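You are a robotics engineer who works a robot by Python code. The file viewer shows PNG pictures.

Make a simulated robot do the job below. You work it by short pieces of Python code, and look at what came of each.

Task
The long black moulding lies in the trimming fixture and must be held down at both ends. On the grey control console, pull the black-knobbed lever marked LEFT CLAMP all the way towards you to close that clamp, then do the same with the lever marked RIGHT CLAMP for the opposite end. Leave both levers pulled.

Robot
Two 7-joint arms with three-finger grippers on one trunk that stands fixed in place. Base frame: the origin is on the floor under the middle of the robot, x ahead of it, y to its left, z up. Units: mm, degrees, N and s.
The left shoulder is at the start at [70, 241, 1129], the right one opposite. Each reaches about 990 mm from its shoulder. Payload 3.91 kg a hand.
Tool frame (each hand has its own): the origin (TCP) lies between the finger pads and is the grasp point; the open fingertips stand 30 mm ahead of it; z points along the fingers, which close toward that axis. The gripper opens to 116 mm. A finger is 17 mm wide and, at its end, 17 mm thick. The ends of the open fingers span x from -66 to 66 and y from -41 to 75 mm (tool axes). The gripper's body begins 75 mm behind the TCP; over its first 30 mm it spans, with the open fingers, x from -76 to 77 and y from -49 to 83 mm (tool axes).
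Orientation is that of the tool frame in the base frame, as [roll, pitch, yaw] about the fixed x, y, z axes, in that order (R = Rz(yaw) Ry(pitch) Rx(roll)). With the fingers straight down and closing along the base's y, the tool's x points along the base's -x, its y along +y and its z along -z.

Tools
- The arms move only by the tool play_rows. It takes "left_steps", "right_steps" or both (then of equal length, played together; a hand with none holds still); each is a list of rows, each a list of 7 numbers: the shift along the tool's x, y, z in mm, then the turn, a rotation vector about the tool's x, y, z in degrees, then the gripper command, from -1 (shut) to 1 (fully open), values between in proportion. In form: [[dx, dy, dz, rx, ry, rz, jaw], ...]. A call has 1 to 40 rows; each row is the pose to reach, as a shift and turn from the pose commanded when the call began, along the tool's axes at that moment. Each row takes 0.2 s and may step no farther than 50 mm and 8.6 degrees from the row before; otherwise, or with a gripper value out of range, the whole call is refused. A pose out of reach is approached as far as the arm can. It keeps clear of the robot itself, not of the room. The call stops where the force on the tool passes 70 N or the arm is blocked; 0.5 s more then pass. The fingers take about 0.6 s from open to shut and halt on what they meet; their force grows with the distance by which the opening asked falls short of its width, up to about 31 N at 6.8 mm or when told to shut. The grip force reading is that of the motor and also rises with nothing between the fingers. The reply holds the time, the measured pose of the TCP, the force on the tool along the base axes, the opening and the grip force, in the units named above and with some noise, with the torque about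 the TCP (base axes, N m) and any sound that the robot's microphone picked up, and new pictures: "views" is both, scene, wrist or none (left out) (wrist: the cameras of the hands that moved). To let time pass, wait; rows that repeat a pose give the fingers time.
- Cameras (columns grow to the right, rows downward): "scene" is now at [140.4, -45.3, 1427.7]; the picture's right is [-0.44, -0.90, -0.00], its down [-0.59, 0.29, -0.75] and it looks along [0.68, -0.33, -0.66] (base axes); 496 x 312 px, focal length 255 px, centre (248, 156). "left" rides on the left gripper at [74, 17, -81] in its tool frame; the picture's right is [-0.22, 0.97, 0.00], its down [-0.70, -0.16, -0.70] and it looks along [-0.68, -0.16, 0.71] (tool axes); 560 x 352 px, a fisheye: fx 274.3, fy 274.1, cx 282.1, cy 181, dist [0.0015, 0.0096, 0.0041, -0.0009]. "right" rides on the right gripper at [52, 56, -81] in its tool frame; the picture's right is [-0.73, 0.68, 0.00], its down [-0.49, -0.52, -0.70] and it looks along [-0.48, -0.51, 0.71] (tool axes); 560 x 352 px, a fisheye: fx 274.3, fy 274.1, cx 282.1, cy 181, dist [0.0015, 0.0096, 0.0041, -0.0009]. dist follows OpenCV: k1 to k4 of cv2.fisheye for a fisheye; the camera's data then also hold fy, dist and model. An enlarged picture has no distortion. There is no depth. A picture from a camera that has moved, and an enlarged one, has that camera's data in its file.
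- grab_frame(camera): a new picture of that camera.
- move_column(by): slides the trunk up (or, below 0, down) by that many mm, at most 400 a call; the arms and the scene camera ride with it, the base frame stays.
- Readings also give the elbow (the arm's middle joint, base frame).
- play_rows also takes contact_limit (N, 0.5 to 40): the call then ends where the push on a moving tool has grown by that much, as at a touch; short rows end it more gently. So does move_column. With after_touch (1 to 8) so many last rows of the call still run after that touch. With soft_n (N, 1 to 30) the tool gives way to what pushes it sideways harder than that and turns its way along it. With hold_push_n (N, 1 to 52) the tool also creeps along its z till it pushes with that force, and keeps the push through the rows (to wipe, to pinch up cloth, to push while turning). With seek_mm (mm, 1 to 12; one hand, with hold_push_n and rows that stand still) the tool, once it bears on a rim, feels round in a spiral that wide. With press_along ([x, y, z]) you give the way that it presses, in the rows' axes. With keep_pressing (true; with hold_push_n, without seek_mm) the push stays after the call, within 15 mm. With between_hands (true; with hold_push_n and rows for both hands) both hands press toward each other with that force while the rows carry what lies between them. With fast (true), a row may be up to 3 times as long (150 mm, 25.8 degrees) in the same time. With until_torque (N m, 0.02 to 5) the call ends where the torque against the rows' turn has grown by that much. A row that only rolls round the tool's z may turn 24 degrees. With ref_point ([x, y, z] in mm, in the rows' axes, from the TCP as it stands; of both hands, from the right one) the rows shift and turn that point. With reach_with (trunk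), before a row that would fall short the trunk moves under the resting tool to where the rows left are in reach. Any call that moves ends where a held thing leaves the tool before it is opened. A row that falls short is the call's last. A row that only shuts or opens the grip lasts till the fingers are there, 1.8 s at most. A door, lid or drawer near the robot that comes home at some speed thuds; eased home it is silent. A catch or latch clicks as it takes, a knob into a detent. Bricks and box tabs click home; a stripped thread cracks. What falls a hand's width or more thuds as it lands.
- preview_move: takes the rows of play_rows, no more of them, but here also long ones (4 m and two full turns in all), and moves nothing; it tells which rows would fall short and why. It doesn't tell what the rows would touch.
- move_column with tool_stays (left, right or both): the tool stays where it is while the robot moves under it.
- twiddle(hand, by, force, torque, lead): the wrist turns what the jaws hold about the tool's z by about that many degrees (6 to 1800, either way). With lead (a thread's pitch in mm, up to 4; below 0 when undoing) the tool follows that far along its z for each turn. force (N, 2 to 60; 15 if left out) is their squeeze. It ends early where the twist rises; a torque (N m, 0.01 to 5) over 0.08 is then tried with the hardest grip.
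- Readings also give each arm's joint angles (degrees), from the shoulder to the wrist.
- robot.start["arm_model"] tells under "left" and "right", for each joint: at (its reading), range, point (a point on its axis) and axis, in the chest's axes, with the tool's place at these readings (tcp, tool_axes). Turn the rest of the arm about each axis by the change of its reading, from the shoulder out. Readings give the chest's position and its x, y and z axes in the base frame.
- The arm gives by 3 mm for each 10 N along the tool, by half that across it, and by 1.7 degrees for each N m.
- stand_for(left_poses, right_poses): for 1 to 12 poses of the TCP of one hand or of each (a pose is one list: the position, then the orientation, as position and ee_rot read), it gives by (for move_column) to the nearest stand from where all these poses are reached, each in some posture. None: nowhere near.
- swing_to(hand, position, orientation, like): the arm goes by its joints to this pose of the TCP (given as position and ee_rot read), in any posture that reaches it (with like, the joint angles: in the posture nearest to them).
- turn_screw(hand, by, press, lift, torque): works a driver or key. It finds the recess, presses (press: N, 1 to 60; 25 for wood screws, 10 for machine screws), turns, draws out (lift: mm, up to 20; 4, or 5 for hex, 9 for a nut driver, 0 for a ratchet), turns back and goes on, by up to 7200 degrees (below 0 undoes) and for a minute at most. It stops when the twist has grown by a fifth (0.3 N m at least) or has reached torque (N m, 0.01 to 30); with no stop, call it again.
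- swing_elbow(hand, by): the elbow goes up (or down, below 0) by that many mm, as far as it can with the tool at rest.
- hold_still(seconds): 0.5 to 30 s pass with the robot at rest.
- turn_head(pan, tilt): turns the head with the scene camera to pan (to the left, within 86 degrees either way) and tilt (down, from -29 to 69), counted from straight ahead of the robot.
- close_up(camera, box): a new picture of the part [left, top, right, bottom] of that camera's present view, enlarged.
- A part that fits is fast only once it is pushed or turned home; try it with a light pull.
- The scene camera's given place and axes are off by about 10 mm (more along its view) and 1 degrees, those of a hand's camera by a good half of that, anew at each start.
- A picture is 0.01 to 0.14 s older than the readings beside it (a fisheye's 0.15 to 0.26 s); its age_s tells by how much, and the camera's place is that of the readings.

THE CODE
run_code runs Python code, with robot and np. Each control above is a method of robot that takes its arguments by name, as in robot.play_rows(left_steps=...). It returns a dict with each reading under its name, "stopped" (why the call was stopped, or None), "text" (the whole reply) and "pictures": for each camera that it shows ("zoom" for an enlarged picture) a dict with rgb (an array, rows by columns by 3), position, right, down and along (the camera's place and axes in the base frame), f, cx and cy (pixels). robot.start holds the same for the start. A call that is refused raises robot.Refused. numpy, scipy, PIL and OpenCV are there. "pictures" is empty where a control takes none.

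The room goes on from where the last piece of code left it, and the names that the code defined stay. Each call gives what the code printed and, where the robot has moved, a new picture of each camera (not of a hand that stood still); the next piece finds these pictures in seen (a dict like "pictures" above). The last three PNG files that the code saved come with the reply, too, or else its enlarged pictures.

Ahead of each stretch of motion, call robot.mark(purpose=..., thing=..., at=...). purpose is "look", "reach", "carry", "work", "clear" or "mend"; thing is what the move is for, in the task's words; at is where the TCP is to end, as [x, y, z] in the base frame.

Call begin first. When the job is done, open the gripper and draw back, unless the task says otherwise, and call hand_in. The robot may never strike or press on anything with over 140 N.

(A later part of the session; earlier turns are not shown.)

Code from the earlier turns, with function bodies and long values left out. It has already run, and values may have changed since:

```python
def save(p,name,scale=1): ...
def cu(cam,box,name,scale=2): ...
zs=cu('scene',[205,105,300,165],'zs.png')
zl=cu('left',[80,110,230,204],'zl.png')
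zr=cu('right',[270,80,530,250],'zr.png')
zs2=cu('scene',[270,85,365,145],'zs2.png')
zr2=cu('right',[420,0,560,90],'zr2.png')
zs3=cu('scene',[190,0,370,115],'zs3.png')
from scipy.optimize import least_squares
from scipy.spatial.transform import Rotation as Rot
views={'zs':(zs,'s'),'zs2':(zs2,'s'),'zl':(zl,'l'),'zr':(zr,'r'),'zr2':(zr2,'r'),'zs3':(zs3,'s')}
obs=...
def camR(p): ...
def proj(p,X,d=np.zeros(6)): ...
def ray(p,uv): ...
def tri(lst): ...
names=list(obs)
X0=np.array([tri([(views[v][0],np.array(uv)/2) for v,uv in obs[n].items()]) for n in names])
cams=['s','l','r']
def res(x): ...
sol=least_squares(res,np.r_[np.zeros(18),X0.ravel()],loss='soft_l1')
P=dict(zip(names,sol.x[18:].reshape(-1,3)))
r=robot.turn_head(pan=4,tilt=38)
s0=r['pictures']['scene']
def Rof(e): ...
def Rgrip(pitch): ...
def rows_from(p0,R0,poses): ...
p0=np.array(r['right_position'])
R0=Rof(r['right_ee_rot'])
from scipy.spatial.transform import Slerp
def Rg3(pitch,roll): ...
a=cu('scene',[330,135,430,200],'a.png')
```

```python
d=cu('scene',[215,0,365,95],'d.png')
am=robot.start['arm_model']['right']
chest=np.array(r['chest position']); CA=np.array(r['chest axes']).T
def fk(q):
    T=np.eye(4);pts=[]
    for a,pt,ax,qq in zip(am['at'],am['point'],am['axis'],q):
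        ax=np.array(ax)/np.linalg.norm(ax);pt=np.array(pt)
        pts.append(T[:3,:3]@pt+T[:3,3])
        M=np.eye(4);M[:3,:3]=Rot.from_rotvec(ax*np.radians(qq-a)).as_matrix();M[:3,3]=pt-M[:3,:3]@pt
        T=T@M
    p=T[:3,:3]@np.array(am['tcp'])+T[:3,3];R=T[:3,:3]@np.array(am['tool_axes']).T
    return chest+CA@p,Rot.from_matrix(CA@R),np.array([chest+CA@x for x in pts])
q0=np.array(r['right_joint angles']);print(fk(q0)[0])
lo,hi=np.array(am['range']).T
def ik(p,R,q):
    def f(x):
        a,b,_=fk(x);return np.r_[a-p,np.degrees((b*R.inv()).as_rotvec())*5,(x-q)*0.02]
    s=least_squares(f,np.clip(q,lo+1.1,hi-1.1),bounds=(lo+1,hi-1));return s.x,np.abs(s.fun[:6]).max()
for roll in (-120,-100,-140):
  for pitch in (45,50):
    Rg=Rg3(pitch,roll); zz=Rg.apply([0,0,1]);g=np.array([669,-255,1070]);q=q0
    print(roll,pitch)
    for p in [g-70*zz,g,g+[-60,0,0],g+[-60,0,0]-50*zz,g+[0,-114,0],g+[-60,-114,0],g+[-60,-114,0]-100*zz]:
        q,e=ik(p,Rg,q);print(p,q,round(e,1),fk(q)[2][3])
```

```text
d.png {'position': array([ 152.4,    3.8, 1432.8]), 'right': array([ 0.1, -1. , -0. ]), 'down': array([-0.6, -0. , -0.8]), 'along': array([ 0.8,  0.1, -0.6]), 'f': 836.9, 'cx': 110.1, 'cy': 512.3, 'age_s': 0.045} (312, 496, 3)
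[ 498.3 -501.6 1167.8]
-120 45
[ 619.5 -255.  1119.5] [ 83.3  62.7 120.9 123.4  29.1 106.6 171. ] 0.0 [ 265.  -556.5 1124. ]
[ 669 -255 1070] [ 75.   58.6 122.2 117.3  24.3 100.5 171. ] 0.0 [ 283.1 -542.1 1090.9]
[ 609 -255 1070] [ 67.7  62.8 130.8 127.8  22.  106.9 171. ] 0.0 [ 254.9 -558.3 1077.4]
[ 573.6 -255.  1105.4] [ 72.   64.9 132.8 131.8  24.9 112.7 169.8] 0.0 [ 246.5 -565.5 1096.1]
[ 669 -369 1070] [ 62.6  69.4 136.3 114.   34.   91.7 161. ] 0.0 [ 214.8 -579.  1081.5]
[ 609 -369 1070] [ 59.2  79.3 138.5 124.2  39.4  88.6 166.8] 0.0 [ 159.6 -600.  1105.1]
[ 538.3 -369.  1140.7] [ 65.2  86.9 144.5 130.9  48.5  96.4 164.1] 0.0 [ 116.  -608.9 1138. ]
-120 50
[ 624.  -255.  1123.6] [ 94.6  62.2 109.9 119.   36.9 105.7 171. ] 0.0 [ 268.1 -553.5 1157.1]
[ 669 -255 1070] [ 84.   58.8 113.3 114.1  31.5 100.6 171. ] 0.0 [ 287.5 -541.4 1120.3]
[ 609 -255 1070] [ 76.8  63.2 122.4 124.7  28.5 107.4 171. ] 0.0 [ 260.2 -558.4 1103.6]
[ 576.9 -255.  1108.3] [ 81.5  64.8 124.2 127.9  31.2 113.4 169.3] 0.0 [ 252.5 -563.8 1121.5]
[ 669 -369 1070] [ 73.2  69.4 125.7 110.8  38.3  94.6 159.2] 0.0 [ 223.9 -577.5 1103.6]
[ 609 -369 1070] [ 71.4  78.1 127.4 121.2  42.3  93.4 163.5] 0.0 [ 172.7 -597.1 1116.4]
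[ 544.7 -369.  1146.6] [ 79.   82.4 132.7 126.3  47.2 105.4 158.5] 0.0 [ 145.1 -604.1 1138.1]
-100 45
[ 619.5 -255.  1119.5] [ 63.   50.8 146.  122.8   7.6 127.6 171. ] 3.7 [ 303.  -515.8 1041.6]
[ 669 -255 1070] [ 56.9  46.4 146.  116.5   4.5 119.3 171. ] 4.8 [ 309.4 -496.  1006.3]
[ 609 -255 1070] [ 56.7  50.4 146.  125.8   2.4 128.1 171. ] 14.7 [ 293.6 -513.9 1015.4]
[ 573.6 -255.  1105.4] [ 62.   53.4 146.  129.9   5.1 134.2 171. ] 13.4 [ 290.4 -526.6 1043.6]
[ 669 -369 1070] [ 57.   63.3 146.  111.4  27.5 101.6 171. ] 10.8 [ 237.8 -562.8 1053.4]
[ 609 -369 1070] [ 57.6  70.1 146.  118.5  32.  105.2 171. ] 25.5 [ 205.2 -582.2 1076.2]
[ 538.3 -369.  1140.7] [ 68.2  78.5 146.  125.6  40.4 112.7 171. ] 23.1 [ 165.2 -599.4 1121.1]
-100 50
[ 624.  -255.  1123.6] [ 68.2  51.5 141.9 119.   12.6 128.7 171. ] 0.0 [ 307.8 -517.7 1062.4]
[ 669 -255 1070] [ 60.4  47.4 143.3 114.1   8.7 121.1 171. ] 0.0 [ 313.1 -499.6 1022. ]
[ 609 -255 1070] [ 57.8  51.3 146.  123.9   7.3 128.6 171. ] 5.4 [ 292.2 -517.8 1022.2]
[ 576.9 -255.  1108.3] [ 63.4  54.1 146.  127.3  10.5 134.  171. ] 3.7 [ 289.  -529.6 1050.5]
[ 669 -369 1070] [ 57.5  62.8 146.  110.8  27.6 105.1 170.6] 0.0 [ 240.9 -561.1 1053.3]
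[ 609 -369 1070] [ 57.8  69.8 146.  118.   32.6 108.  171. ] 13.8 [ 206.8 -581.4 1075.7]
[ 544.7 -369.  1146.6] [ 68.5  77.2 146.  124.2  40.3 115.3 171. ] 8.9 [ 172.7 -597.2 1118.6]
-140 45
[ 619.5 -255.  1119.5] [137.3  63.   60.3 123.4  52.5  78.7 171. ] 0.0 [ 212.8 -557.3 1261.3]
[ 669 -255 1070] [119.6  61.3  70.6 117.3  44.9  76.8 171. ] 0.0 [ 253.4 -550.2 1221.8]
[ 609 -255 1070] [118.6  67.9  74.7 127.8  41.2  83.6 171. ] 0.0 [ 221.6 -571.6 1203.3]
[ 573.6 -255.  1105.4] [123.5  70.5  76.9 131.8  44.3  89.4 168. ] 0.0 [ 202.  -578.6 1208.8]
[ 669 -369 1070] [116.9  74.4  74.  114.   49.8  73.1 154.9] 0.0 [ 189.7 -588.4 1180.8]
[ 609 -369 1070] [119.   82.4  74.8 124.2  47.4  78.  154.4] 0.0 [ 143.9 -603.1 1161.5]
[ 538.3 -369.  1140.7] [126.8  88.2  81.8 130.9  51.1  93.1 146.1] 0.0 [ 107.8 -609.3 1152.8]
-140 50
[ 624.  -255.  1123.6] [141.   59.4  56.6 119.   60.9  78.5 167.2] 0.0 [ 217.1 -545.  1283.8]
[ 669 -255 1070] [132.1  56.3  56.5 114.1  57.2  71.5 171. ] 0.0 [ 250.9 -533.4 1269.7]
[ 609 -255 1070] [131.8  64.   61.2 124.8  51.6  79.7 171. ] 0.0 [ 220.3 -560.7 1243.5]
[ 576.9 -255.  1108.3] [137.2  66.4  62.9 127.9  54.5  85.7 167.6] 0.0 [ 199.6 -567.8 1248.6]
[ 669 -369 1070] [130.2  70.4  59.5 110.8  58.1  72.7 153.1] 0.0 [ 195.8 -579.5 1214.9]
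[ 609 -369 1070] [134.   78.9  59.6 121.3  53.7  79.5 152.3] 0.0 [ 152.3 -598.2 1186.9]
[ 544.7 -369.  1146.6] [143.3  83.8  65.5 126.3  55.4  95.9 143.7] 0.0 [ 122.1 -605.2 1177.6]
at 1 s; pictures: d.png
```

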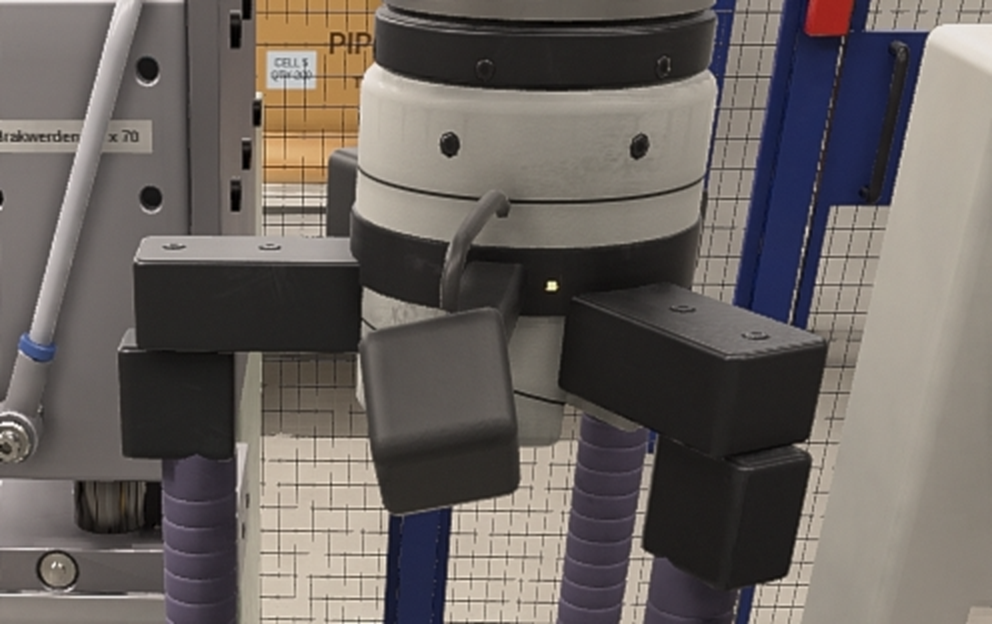

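```python
def jaw(mm): return mm/58-1
def ss(t): return t*t*(3-2*t)
def show(r):
    for k in r:
        if k.startswith('right') or k in('t','stopped','chest position') or 'sound' in k: print(k,r[k])
Rg=Rg3(50,-120); zz=Rg.apply([0,0,1]); up=Rgrip(50).apply([0,1,0])
g1=np.array([670,-255,1071.]); pre1=g1-55*zz
sl=Slerp([0,1],Rot.concatenate([R0,Rg]))
N=12
poses=[(p0+(pre1-p0)*ss(i/N),sl(ss(i/N)),jaw(116+(50-116)*ss(i/N))) for i in range(1,N+1)]
rows=rows_from(p0,R0,poses)
pv=robot.preview_move(right_steps=rows)['text'];print(pv)
if pv.startswith('every'):
    robot.mark(purpose='reach',thing='LEFT CLAMP lever',at=[float(v) for v in pre1])
    r=robot.play_rows(right_steps=rows);print(r['text']);print(pre1,Rg.as_euler('xyz',degrees=True))
```

```text
every row is in reach
t: 5.3
left_position: [513.1, -36.4, 1250.7]
left_ee_rot: [180.0, 0.0, -180.0]
left_force: [0.4, 1.2, -0.5]
left_wrist_torque: [0.02, 0.0, 0.01]
left_finger_gap: 116.0
left_grasp_force: 0.0
left_joint angles: [162.2, -0.8, 40.8, 80.0, 21.5, -103.7, 72.9]
left_elbow: [206.5, 215.6, 1473.2]
right_position: [632.1, -254.0, 1115.0]
right_ee_rot: [-157.2, 33.9, -142.9]
right_force: [0.1, 0.6, 0.5]
right_wrist_torque: [0.0, 0.0, 0.01]
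right_finger_gap: 51.8
right_grasp_force: 0.1
right_joint angles: [97.1, 62.1, 106.1, 118.8, 38.1, 103.1, 173.1]
right_elbow: [267.4, -551.4, 1163.3]
right joints allow a turn about the tool's z of: [0.0, -360.0]
trunk travel left (down, up): [-666.0, 174.0]
chest position: [3.3, -1.3, 1129.1]
chest axes: [[1.0, 0.0, -0.0034], [0.0, 1.0, 0.0015], [0.0034, -0.0015, 1.0]]
head pan, tilt: [4.1, 38.0]
[ 634.6 -255.  1113.1] [-157.2   33.8 -143. ]
at 5 s; pictures: scene, right
```

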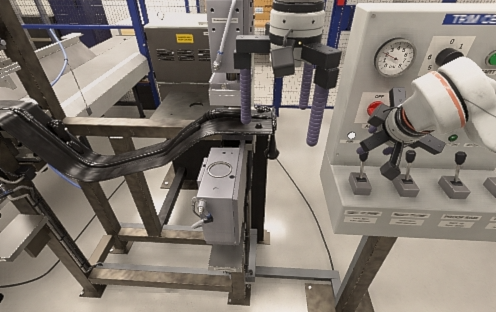

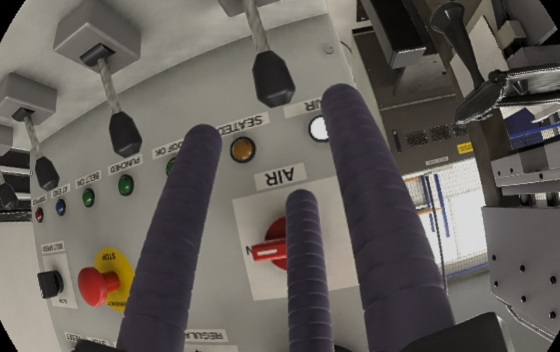

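```python
np.set_printoptions(precision=2)
w1=cu('right',[170,0,390,220],'w1.png')
w2=cu('right',[30,0,200,170],'w2.png')
w3=cu('scene',[330,125,430,190],'w3.png')
```

```text
w1.png {'position': array([ 524.3, -231.2, 1130.9]), 'right': array([0.23, 0.96, 0.19]), 'down': array([ 0.07, -0.21,  0.97]), 'along': array([ 0.97, -0.21, -0.12]), 'f': 557.7, 'cx': 285.8, 'cy': 468.6, 'age_s': 0.183} (560, 560, 3)
w2.png {'position': array([ 524.3, -231.2, 1130.9]), 'right': array([0.23, 0.96, 0.19]), 'down': array([ 0.07, -0.21,  0.97]), 'along': array([ 0.97, -0.21, -0.12]), 'f': 425.2, 'cx': 691.0, 'cy': 537.0, 'age_s': 0.183} (560, 560, 3)
w3.png {'position': array([ 152.8,    4.8, 1432.2]), 'right': array([ 0.07, -1.  , -0.  ]), 'down': array([-0.62, -0.04, -0.79]), 'along': array([ 0.78,  0.06, -0.62]), 'f': 1223.2, 'cx': -385.6, 'cy': 148.8, 'age_s': 0.023} (312, 496, 3)
at 5 s; pictures: w1.png, w2.png, w3.png
```

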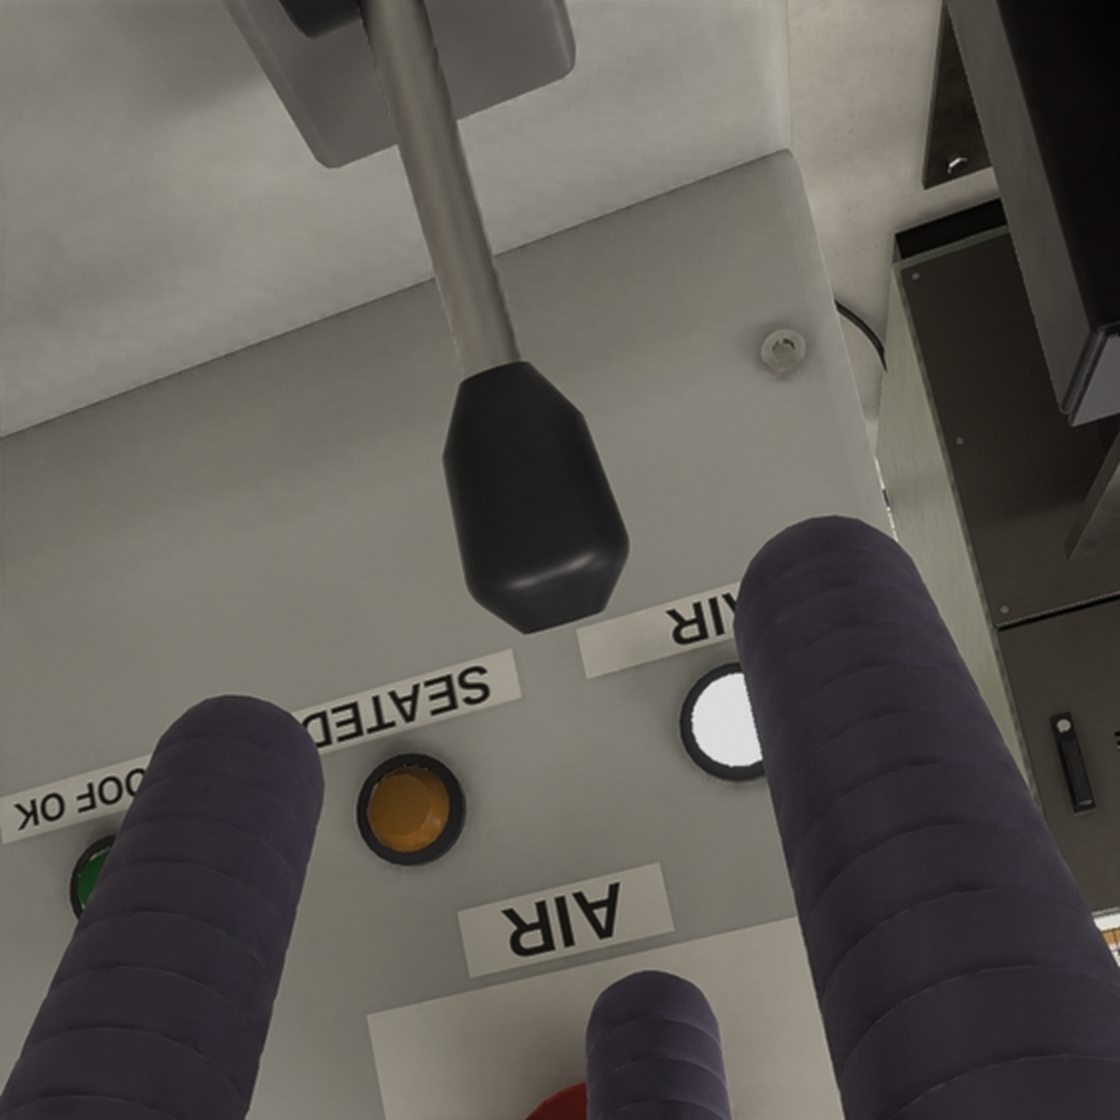

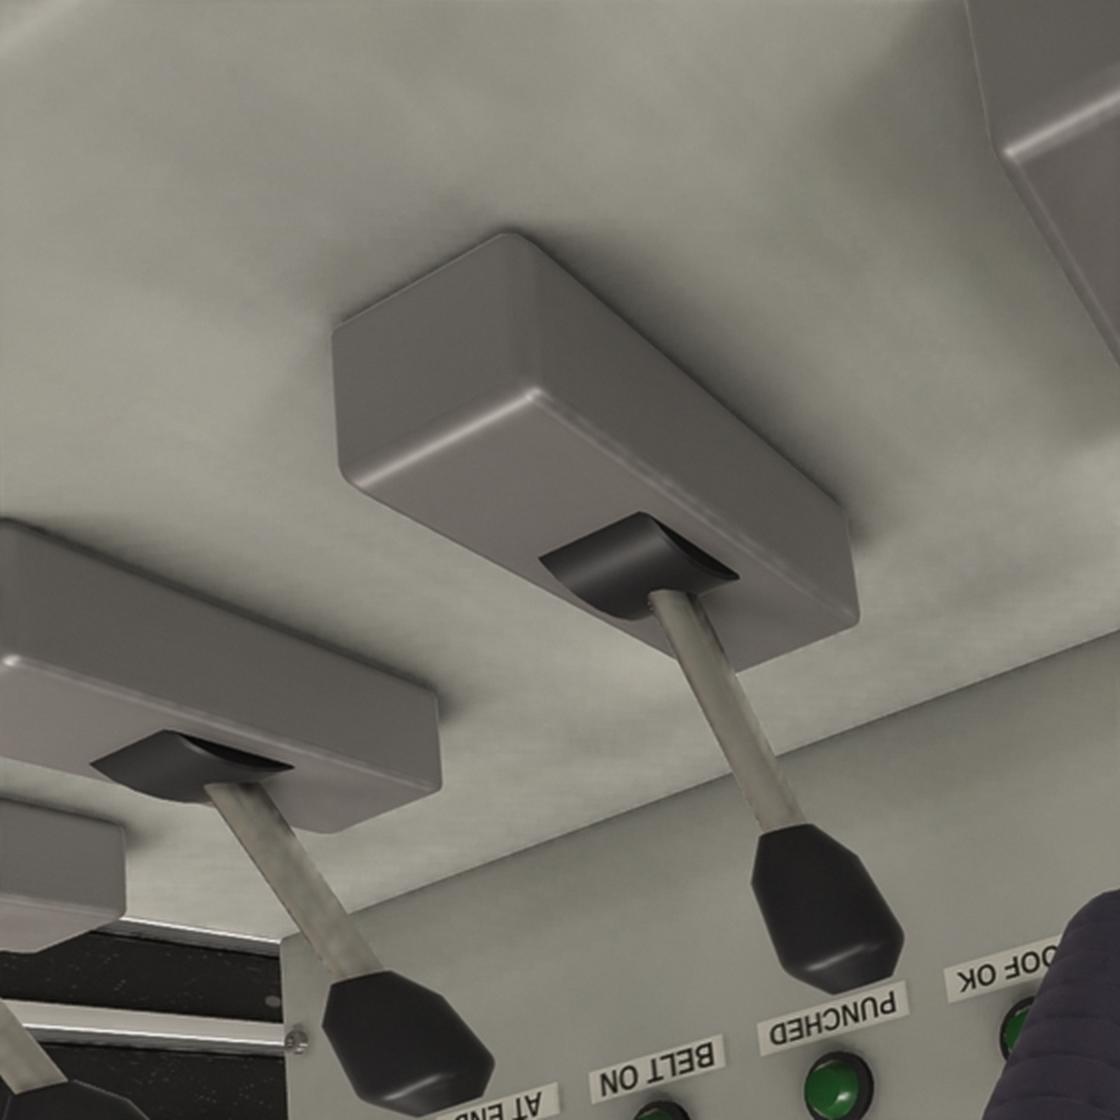

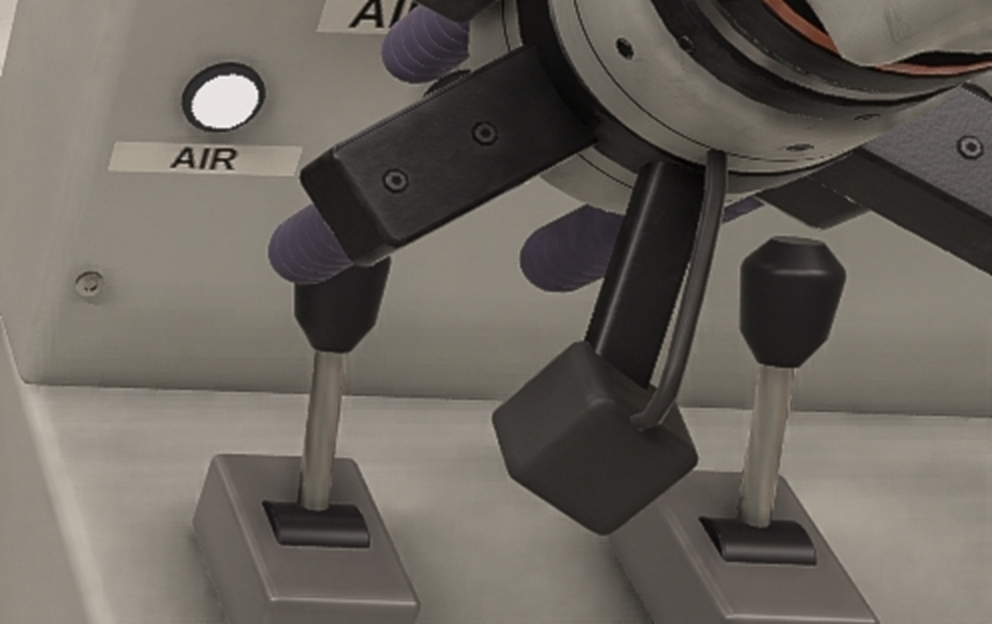

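```python
views.update({'w1':(w1,'r'),'w2':(w2,'r'),'w3':(w3,'s'),'a':(a,'s')})
add={'k1top':{'w1':(565,621),'a':(341,132)},'k1bot':{'w1':(495,373),'a':(326,253),'w3':(331,348)},
'k1sh':{'w1':(547,566),'a':(338,162),'zs':(247,192),'zl':(737,746)},
'k2sh':{'w2':(843,952),'a':(788,177),'zs':(631,90),'zl':(356,812)},
'k2top':{'w2':(862,985),'a':(790,145),'w3':(795,241)},'k2bot':{'w2':(788,832),'a':(775,267),'w3':(778,363)},
'b2FL':{'w2':(535,394),'a':(722,524)},'b2BL':{'w2':(857,622),'a':(637,375)},'b1FR':{'w2':(1008,155),'a':(414,508)},
'b1FL':{'a':(268,505)},'b1BL':{'w1':(574,70),'a':(212,360)},'b1BR':{'w1':(328,166),'a':(348,364)},
'b2FR':{'w2':(350,483),'a':(873,526),'zs':(790,378)},
'b3FL':{'w2':(10,661)},'b3BL':{'w2':(440,787)},'k3bot':{'w2':(362,979)},
's2':{'w2':(672,597),'a':(752,427)},'s1':{'a':(311,411)},
'h2F':{'w2':(645,512),'zs':(657,366),'zl':(396,548),'a':(722,466)},'h2B':{'w2':(739,578),'zs':(629,335),'zl':(434,591),'a':(695,421)},
'h2FR':{'w2':(539,559),'zs':(729,344),'zl':(328,561),'a':(812,469)},
'screw':{'w1':(783,351),'a':(87,187),'w3':(89,283)},'shelfBL':{'w1':(790,150),'a':(20,287)},
'seated':{'w1':(409,810),'zl':(677,940)},'punched':{'w2':(833,1088)}}
for k,v in add.items(): obs.setdefault(k,{}).update(v)
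for k in ('b4FL',): obs.pop(k,None)
names=list(obs)
X0=np.array([tri([(views[v][0],np.array(uv)/2) for v,uv in obs[n].items()]) for n in names])
pc=np.array(r['right_position']);Rc=Rof(r['right_ee_rot'])*Rot.from_rotvec([0,0,np.radians(120)])
rr=r['right_finger_gap']/2+8.5
tips={'top':pc+Rc.apply([0,rr,21.5]),'L':pc+Rc.apply([.866*rr,-rr/2,21.5]),'R':pc+Rc.apply([-.866*rr,-rr/2,21.5])}
known=[(tips['top'],'w1',(652,1032)),(tips['L'],'w1',(832,608)),(tips['R'],'w1',(238,778)),(tips['top'],'w3',(422,47)),(tips['L'],'w3',(308,249)),(tips['R'],'w3',(560,257))]
for X,v,uv in known: print(v,uv,proj(views[v][0],X)*2)
def rr_(P,v,uv,D):
    p,c=views[v];C=camR(p)
    d=Rot.from_rotvec(C@np.radians(D[c][3:])).apply(ray(p,np.array(uv)/2))
    w=P-p['position']-C@D[c][:3];n=np.linalg.norm(w)
    return list(np.cross(d,w)/np.hypot(0.6,n*0.001))
def res(x):
    D={c:x[6*i:6*i+6] for i,c in enumerate(cams)}
    X=x[18:].reshape(-1,3);o=[]
    for n,Pp in zip(names,X):
        for v,uv in obs[n].items(): o+=rr_(Pp,v,uv,D)
    for Xk,v,uv in known: o+=rr_(Xk,v,uv,D)
    o+=list(D['s'][:3]/8)+list(D['s'][3:]/0.8)
    for c in 'lr': o+=list(D[c][:3]/4)+list(D[c][3:]/0.45)
    return np.array(o)
sol=least_squares(res,np.r_[np.zeros(18),X0.ravel()],loss='soft_l1')
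print(sol.cost, sol.x[:18].reshape(3,6))
Dc=dict(zip(cams,sol.x[:18].reshape(3,6)))
P=dict(zip(names,sol.x[18:].reshape(-1,3)))
for n in names: print(n,P[n])
```

```text
w1 (652, 1032) [643.25 978.41]
w1 (832, 608) [805.44 569.12]
w1 (238, 778) [258.28 721.77]
w3 (422, 47) [463.61  27.21]
w3 (308, 249) [344.8 232. ]
w3 (560, 257) [604.95 242.27]
23.322536684813745 [[ -0.88   0.59 -10.86   0.67   0.4    0.52]
 [ -0.07   4.32  -1.96  -0.18   0.17   0.4 ]
 [ -1.    -6.42   6.51   0.17   0.22   0.77]]
k1top [ 681.11 -254.85 1060.68]
k1bot [ 667.27 -255.27 1030.75]
s1 [ 648.1  -254.95  992.43]
b1FL [ 615.24 -235.95  988.07]
b1FR [ 615.82 -273.19  988.31]
b1BL [ 671.93 -236.07  988.29]
b1BR [ 671.43 -273.22  988.89]
k2top [ 678.46 -368.1  1062.1 ]
k2bot [ 667.47 -370.7  1030.9 ]
s2 [ 646.14 -368.33  993.67]
b2FL [ 614.17 -350.55  988.96]
b2BL [ 670.92 -350.67  988.95]
k3top [ 676.45 -487.22 1061.72]
k3bot [ 665.76 -488.78 1032.31]
s3 [ 647.81 -488.46  992.82]
b3FL [ 614.12 -469.26  989.98]
b3FR [ 612.45 -505.86  990.63]
b3BL [ 670.95 -469.97  988.44]
b4FR [ 614.87 -622.59  988.04]
b4BL [ 669.98 -584.32  989.11]
s4 [ 648.01 -603.92  992.  ]
air [ 732.56 -236.04 1066.2 ]
belton [ 729.64 -494.11 1067.89]
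atend [ 728.43 -557.99 1068.29]
punched [ 730.61 -430.34 1067.35]
screw [ 732.45 -211.99 1001.27]
shelfBL [ 736.12 -201.5   960.24]
estop [ 698.43 -472.29 1161.87]
k1sh [ 676.31 -254.71 1053.97]
k2sh [ 673.38 -367.2  1055.67]
b2FR [ 614.48 -387.96  988.92]
h2F [ 634.15 -357.44  990.44]
h2B [ 650.1  -357.05  991.25]
h2FR [ 634.09 -380.53  990.19]
seated [ 730.57 -300.   1067.98]
at 5 s; pictures: none, as the robot has not moved
```

```python
g1=np.array([676,-255,1067.5])
cmd=pre1.copy()
N=5
rows=rows_from(cmd,Rg,[(cmd+(g1-cmd)*ss(i/N),Rg,jaw(46)) for i in range(1,N+1)])
pv=robot.preview_move(right_steps=rows)['text'];print(pv)
if pv.startswith('every'):
    robot.mark(purpose='reach',thing='LEFT CLAMP lever',at=[float(v) for v in g1])
    r=robot.play_rows(right_steps=rows);show(r);cmd=g1.copy()
    w4=cu('right',[170,40,390,260],'w4.png')
```

```text
every row is in reach
stopped None
t 6.5
right_position [673.8, -252.4, 1069.2]
right_ee_rot [-157.3, 33.9, -143.2]
right_force [0.3, 0.3, -0.1]
right_wrist_torque [-0.02, -0.03, -0.02]
right_finger_gap 45.7
right_grasp_force 0.1
right_joint angles [87.3, 58.7, 109.8, 114.0, 33.0, 99.2, 172.7]
right_elbow [288.5, -540.8, 1129.9]
right joints allow a turn about the tool's z of [20.0, -360.0]
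chest position [4.0, -1.7, 1128.2]
w4.png {'position': array([ 565.8, -230.3, 1085.6]), 'right': array([0.22, 0.96, 0.19]), 'down': array([ 0.07, -0.21,  0.97]), 'along': array([ 0.97, -0.2 , -0.12]), 'f': 598.5, 'cx': 285.8, 'cy': 365.8, 'age_s': 0.187} (560, 560, 3)
at 7 s; pictures: scene, right, w4.png
```

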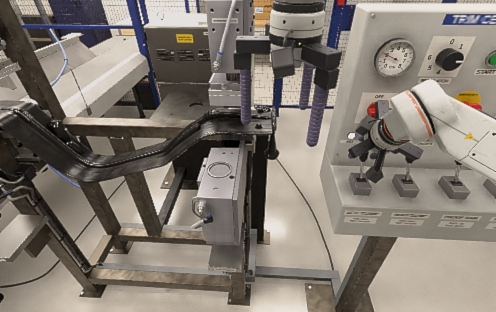

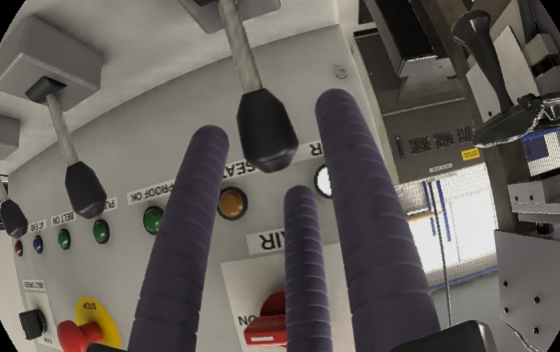

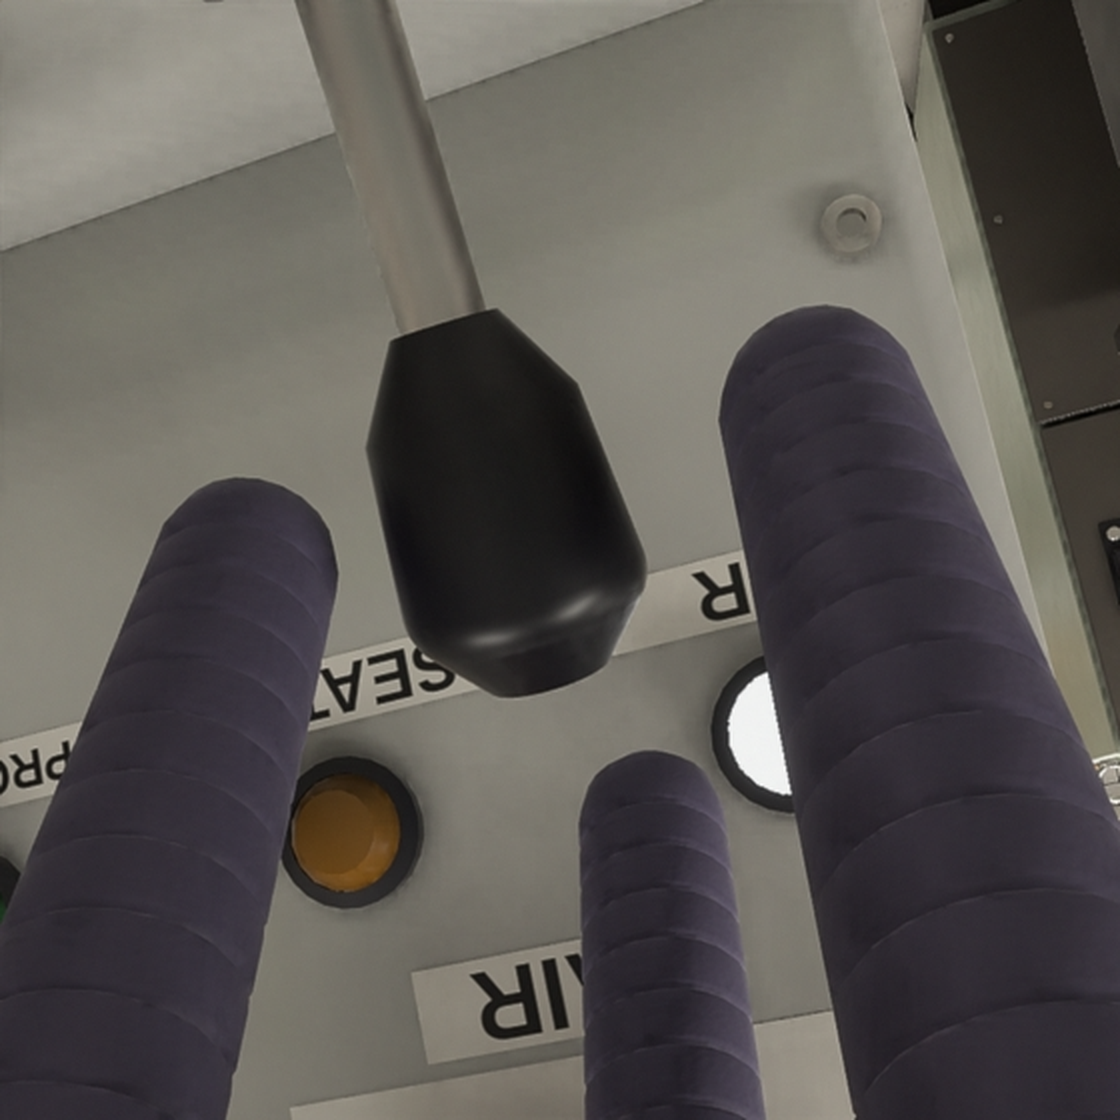

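```python
def corr(p,c='r'):
    C=camR(p);R=Rot.from_rotvec(C@np.radians(Dc[c][3:])).as_matrix()@C
    q=dict(p);q['position']=p['position']+C@Dc[c][:3];q['right'],q['down'],q['along']=R.T;return q
W4=corr(w4);W1=corr(w1)
for n,uv in [('k1sh',(528,602)),('k1bot',(446,328)),('screw',(851,224)),('seated',(347,831))]:
    print(n,proj(W4,P[n])*2,uv,tri([(W4,np.array(uv)/2),(W1,np.array(obs[n]['w1'])/2)]),P[n])
```

```text
k1sh [526.74 616.54] (528, 602) [ 684.35 -256.21 1050.67] [ 676.31 -254.71 1053.97]
k1bot [440.03 343.66] (446, 328) [ 673.78 -256.09 1026.2 ] [ 667.27 -255.27 1030.75]
screw [854.37 235.43] (851, 224) [ 746.09 -210.53  992.91] [ 732.45 -211.99 1001.27]
seated [343.27 854.14] (347, 831) [ 745.68 -305.13 1063.66] [ 730.57 -300.   1067.98]
at 7 s; pictures: none, as the robot has not moved
```

```python
tg=cmd+np.array([1.5,-2,-1])
robot.mark(purpose='reach',thing='LEFT CLAMP lever',at=[float(v) for v in g1])
r=robot.play_rows(right_steps=rows_from(cmd,Rg,[(tg,Rg,jaw(36)),(tg,Rg,jaw(19))]));show(r);cmd=tg
w5=cu('right',[170,40,390,260],'w5.png',1)
```

```text
stopped None
t 7.2
right_position [674.8, -254.9, 1068.1]
right_ee_rot [-157.5, 33.9, -143.0]
right_force [-0.2, -1.8, -0.1]
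right_wrist_torque [0.01, -0.01, 0.0]
right_finger_gap 27.5
right_grasp_force 27.9
right_joint angles [87.1, 59.0, 109.8, 113.9, 33.1, 98.8, 172.7]
right_elbow [286.5, -541.9, 1130.0]
right joints allow a turn about the tool's z of [20.0, -360.0]
chest position [3.8, -1.9, 1128.1]
w5.png {'position': array([ 566.5, -232.1, 1083.5]), 'right': array([0.23, 0.96, 0.19]), 'down': array([ 0.07, -0.21,  0.97]), 'along': array([ 0.97, -0.21, -0.12]), 'f': 598.5, 'cx': 285.8, 'cy': 365.8, 'age_s': 0.185} (560, 560, 3)
at 7 s; pictures: scene, right, w5.png
```

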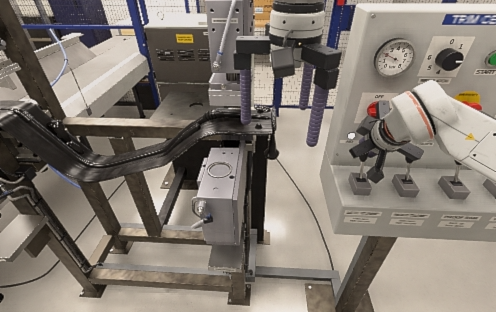

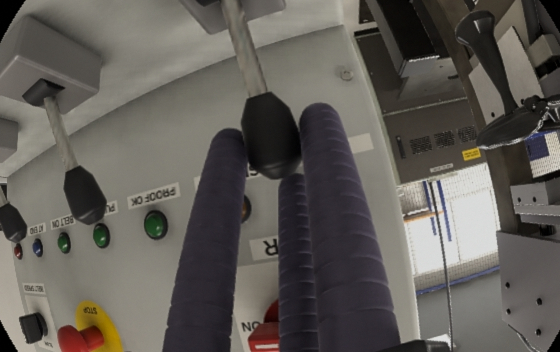

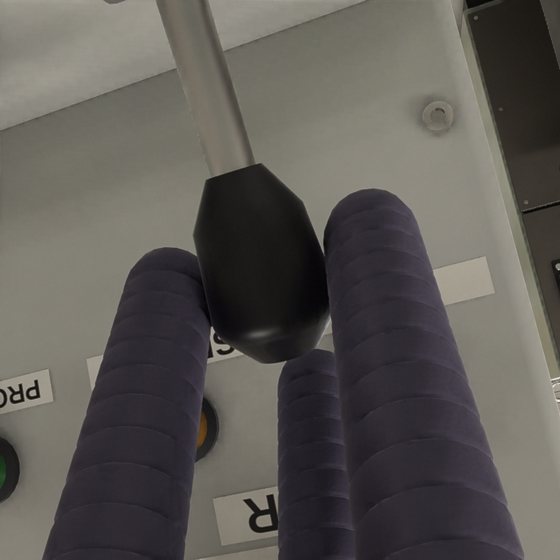

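```python
L=76.5
def arc(th): return L*np.array([np.sin(np.radians(th)),0,np.cos(np.radians(th))])
th0,th1=25.5,-28.5
N=14
base1=cmd-arc(th0)
poses=[(base1+arc(th0+(th1-th0)*(0.5*ss(i/N)+0.5*i/N)),Rg,jaw(19)) for i in range(1,N+1)]
rows=rows_from(cmd,Rg,poses)
pv=robot.preview_move(right_steps=rows)['text'];print(pv)
if pv.startswith('every'):
    robot.mark(purpose='work',thing='LEFT CLAMP lever',at=[float(v) for v in poses[-1][0]])
    r=robot.play_rows(right_steps=rows,contact_limit=22);print(r['text']);print(poses[-1][0])
    w6=cu('right',[130,0,410,260],'w6.png',1)
    w7=cu('scene',[315,135,435,210],'w7.png')
```

```text
every row is in reach
t: 10.7
left_position: [514.6, -36.4, 1250.4]
left_ee_rot: [180.0, -0.1, -180.0]
left_force: [-0.3, -0.9, 0.4]
left_wrist_torque: [-0.01, 0.03, -0.02]
left_finger_gap: 116.0
left_grasp_force: 0.1
left_joint angles: [162.3, -0.9, 40.9, 79.7, 21.7, -104.2, 73.1]
left_elbow: [206.5, 214.8, 1471.5]
right_position: [608.2, -255.8, 1065.8]
right_ee_rot: [-157.4, 34.1, -143.2]
right_force: [4.9, 0.6, -3.1]
right_wrist_torque: [0.02, -0.12, -0.1]
right_finger_gap: 27.2
right_grasp_force: 27.2
right_joint angles: [79.6, 64.3, 119.6, 126.0, 29.9, 106.2, 173.2]
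right_elbow: [255.2, -562.6, 1106.1]
right joints allow a turn about the tool's z of: [10.0, -360.0]
trunk travel left (down, up): [-666.0, 174.0]
chest position: [6.9, -1.1, 1126.0]
chest axes: [[1.0, 0.0001, -0.0047], [-0.0001, 1.0, 0.0017], [0.0047, -0.0017, 1.0]]
head pan, tilt: [4.1, 38.0]
heard: rip, rip, click, click
[ 608.06 -257.   1064.68]
w6.png {'position': array([ 499.1, -231.8, 1080.8]), 'right': array([0.23, 0.95, 0.19]), 'down': array([ 0.07, -0.21,  0.97]), 'along': array([ 0.97, -0.21, -0.12]), 'f': 418.2, 'cx': 309.6, 'cy': 394.8, 'age_s': 0.208} (560, 560, 3)
w7.png {'position': array([ 154.8,    4.5, 1429.7]), 'right': array([ 0.07, -1.  , -0.  ]), 'down': array([-0.62, -0.04, -0.79]), 'along': array([ 0.78,  0.06, -0.62]), 'f': 1053.3, 'cx': -276.9, 'cy': 87.8, 'age_s': 0.048} (312, 496, 3)
at 11 s; pictures: scene, right, w6.png, w7.png
```

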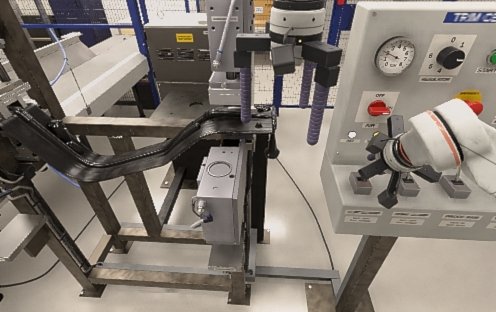

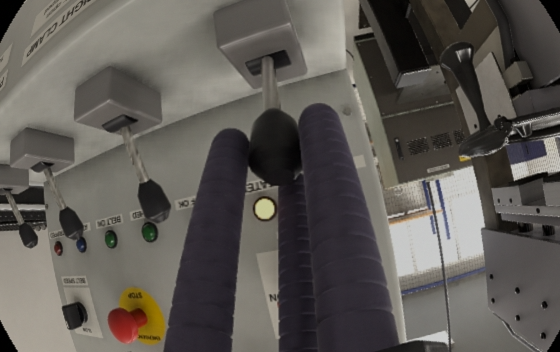

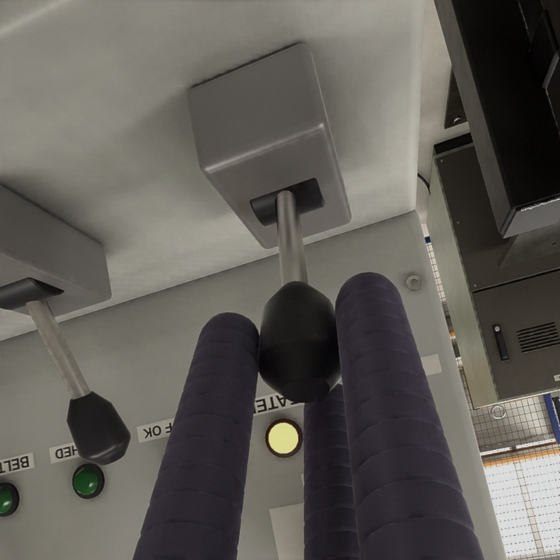

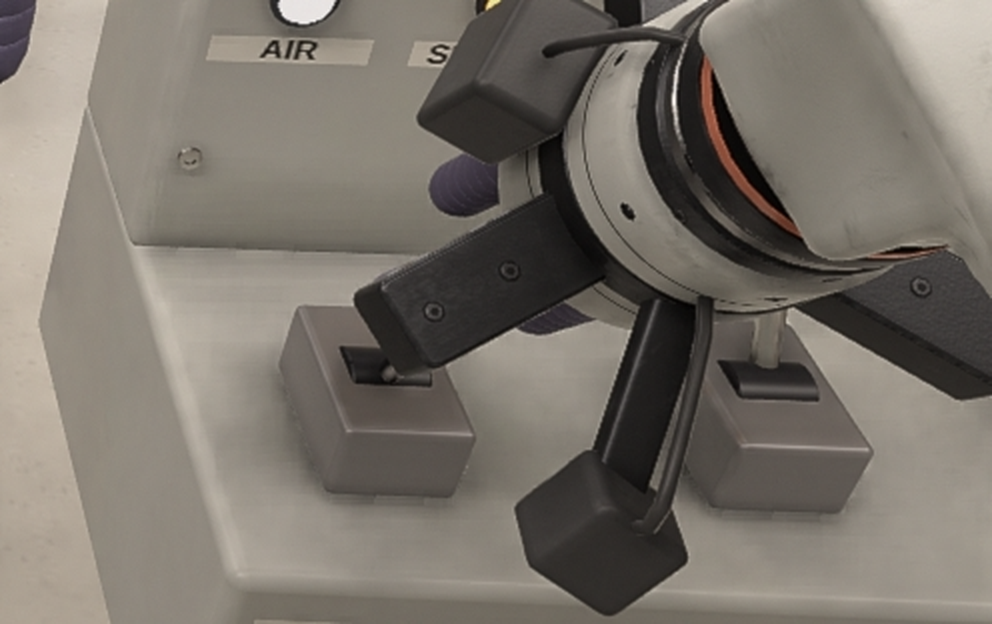

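```python
cmd=poses[-1][0].copy()
W6=corr(w6)
def on_y(p,uv,y):
    d=ray(p,uv);return p['position']+d*(y-p['position'][1])/d[1]
piv=np.array([643.5,-255,982])
for th in (-20,-25,-30):
    u=arc(th)/L
    print(th,[proj(W6,piv+u*k) for k in (12,54,79,87)])
b2=cu('scene',[180,60,320,170],'b.png')
c2=cu('scene',[0,60,140,200],'c.png')
l2=robot.grab_frame(camera='left')['pictures']['left'];save(l2,'l2.png',2)
```

```text
-20 [array([287.42, 211.2 ]), array([300.58, 307.85]), array([310.43, 380.19]), array([313.99, 406.37])]
-25 [array([286.42, 208.73]), array([295.67, 297.96]), array([302.92, 367.91]), array([305.62, 393.92])]
-30 [array([285.38, 206.07]), array([290.32, 286.36]), array([294.38, 352.29]), array([295.94, 377.51])]
b.png {'position': array([ 154.8,    4.5, 1429.7]), 'right': array([ 0.07, -1.  , -0.  ]), 'down': array([-0.62, -0.04, -0.79]), 'along': array([ 0.78,  0.06, -0.62]), 'f': 722.8, 'cx': 242.3, 'cy': 272.3, 'age_s': 0.048} (312, 496, 3)
c.png {'position': array([ 154.8,    4.5, 1429.7]), 'right': array([ 0.07, -1.  , -0.  ]), 'down': array([-0.62, -0.04, -0.79]), 'along': array([ 0.78,  0.06, -0.62]), 'f': 567.9, 'cx': 552.7, 'cy': 213.9, 'age_s': 0.048} (312, 496, 3)
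at 11 s; pictures: b.png, c.png, l2.png
```

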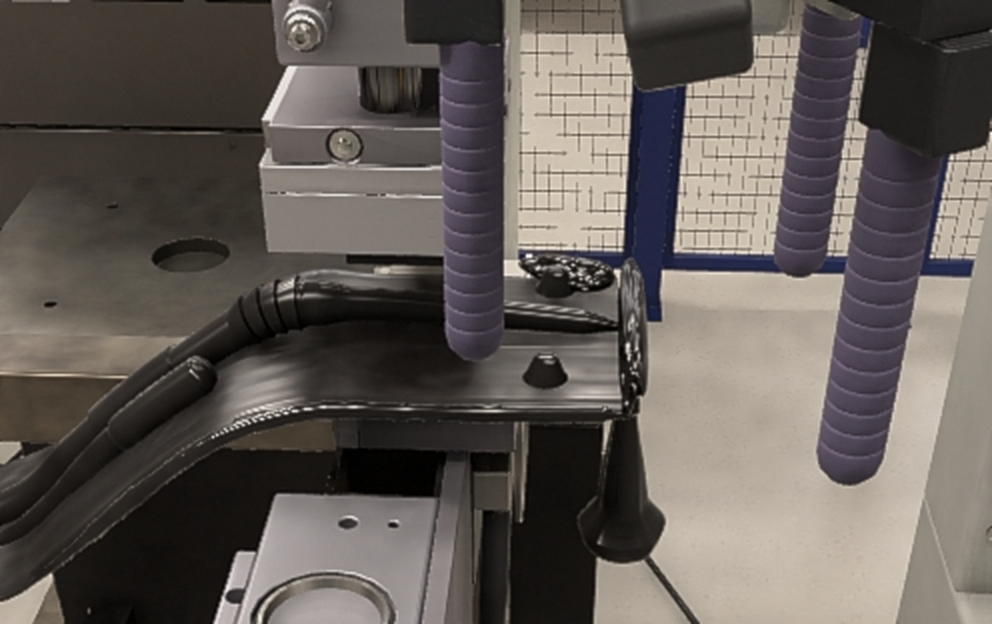

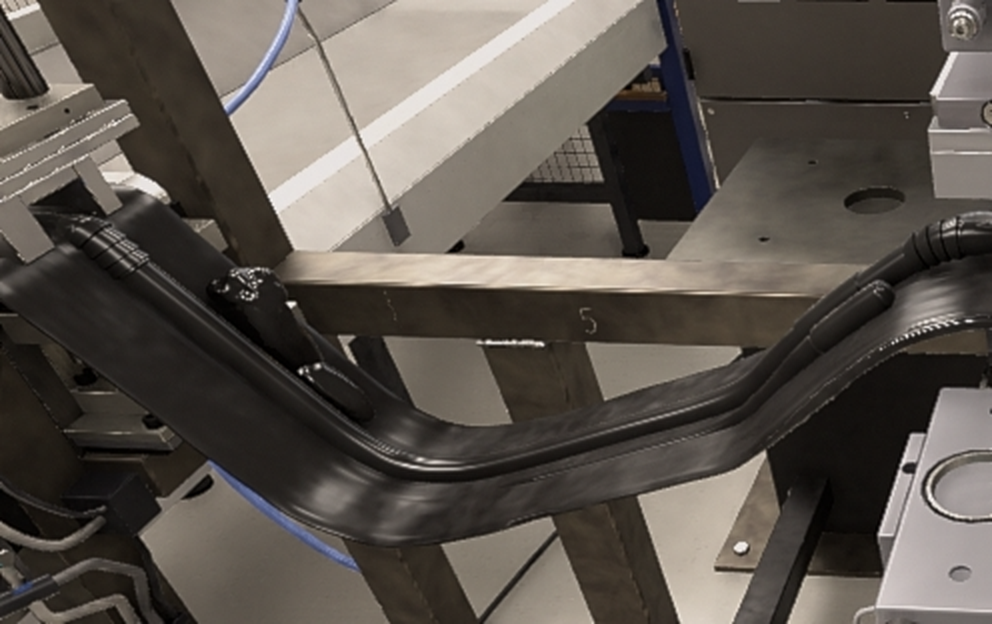

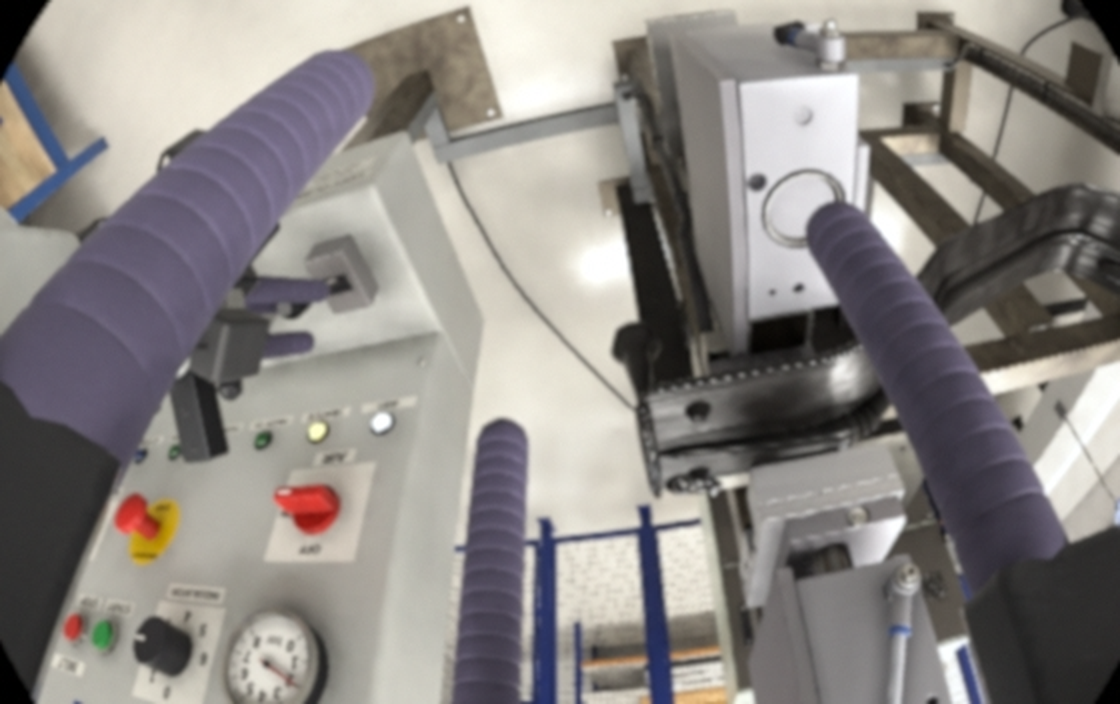

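```python
poses=[(base1+arc(t),Rg,jaw(19)) for t in (-30,-31.5,-32.5)]
robot.mark(purpose='work',thing='LEFT CLAMP lever',at=[float(v) for v in poses[-1][0]])
r=robot.play_rows(right_steps=rows_from(cmd,Rg,poses),contact_limit=14);show(r);print(r.get('heard'),poses[-1][0])
w8=cu('right',[130,0,410,260],'w8.png',1)
W8=corr(w8)
for th in (-25,-28,-31):
    u=arc(th)/L
    print(th,[proj(W8,piv+u*k) for k in (12,54,79,87)])
```

```text
stopped None
t 12.0
right_position [604.7, -254.7, 1062.6]
right_ee_rot [-157.1, 34.4, -142.9]
right_force [9.2, 1.1, -0.9]
right_wrist_torque [0.05, -0.17, 0.0]
right_finger_gap 24.4
right_grasp_force 26.0
right_joint angles [77.1, 64.7, 121.6, 127.1, 28.9, 106.0, 173.3]
right_elbow [249.4, -563.4, 1104.2]
right joints allow a turn about the tool's z of [10.0, -360.0]
chest position [5.0, -1.1, 1129.0]
None [ 603.46 -257.   1061.97]
w8.png {'position': array([ 494.8, -232.9, 1077.3]), 'right': array([0.22, 0.96, 0.2 ]), 'down': array([ 0.06, -0.21,  0.97]), 'along': array([ 0.97, -0.2 , -0.11]), 'f': 418.2, 'cx': 309.6, 'cy': 394.8, 'age_s': 0.205} (560, 560, 3)
-25 [array([291.73, 220.26]), array([302.33, 309.72]), array([310.56, 379.17]), array([313.6 , 404.85])]
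-28 [array([291.15, 218.76]), array([299.42, 303.41]), array([306.02, 370.93]), array([308.5 , 396.31])]
-31 [array([290.56, 217.2 ]), array([296.37, 296.5 ]), array([301.13, 361.49]), array([302.95, 386.32])]
at 12 s; pictures: scene, right, w8.png
```

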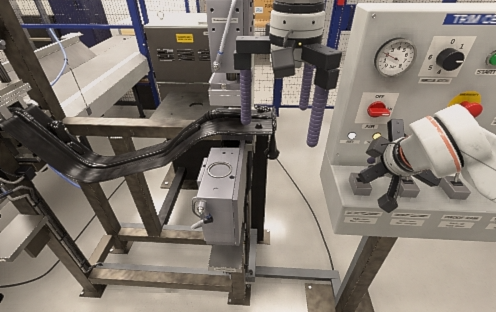

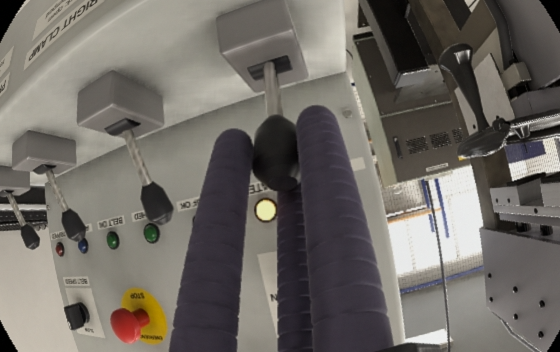

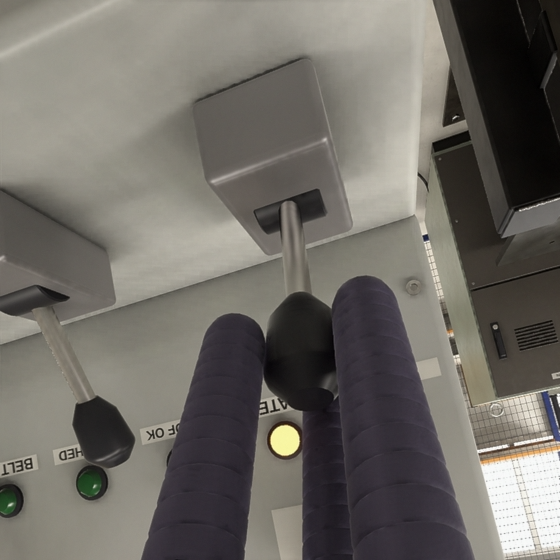

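```python
cmd=poses[-1][0].copy()
off=np.array([-2.5,2.1,1.6])
g2=np.array([677,-372,1066.5])
way=[cmd+[-1,0,8],cmd+[-2,0,26],cmd+[0,-3,45],np.array([609,-277,1118.]),np.array([620,-310,1121.]),np.array([631,-344,1118.]),np.array([641,-365,1109.]),g2-36*zz,g2-18*zz,g2-5*zz,g2]
Rb=Rgrip(50)
def clear(p,gap,knobs):
    rr=gap/2+8.5;m=1e9
    for f in ([0,rr],[.866*rr,-rr/2],[-.866*rr,-rr/2]):
        F=np.array([p+Rb.apply([*f,z]) for z in np.linspace(-70,21.5,30)])
        for pv_,th in knobs:
            for k,rad in ((58,8),(65,10.5),(72,11.3),(78,12)):
                m=min(m,np.linalg.norm(F-(pv_+arc(th)/L*k),axis=1).min()-rad-8.5)
    return m
piv2=np.array([642.5,-369.7,982.5]);kn=[(piv,-25),(piv2,25),(piv2+[0,-117,0],25)]
pts=[cmd]+way
print([round(min(clear(a_+(b_-a_)*t+off,46,kn) for t in np.linspace(0,1,5)),1) for a_,b_ in zip(pts,pts[1:])])
print(robot.preview_move(right_steps=rows_from(cmd,Rg,[(p,Rg,jaw(46)) for p in pts]))['text'])
```

```text
[np.float64(9.1), np.float64(8.3), np.float64(10.2), np.float64(17.9), np.float64(20.5), np.float64(30.6), np.float64(30.6), np.float64(18.0), np.float64(8.7), np.float64(7.3), np.float64(7.3)]
every row is in reach
at 12 s; pictures: scene
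```

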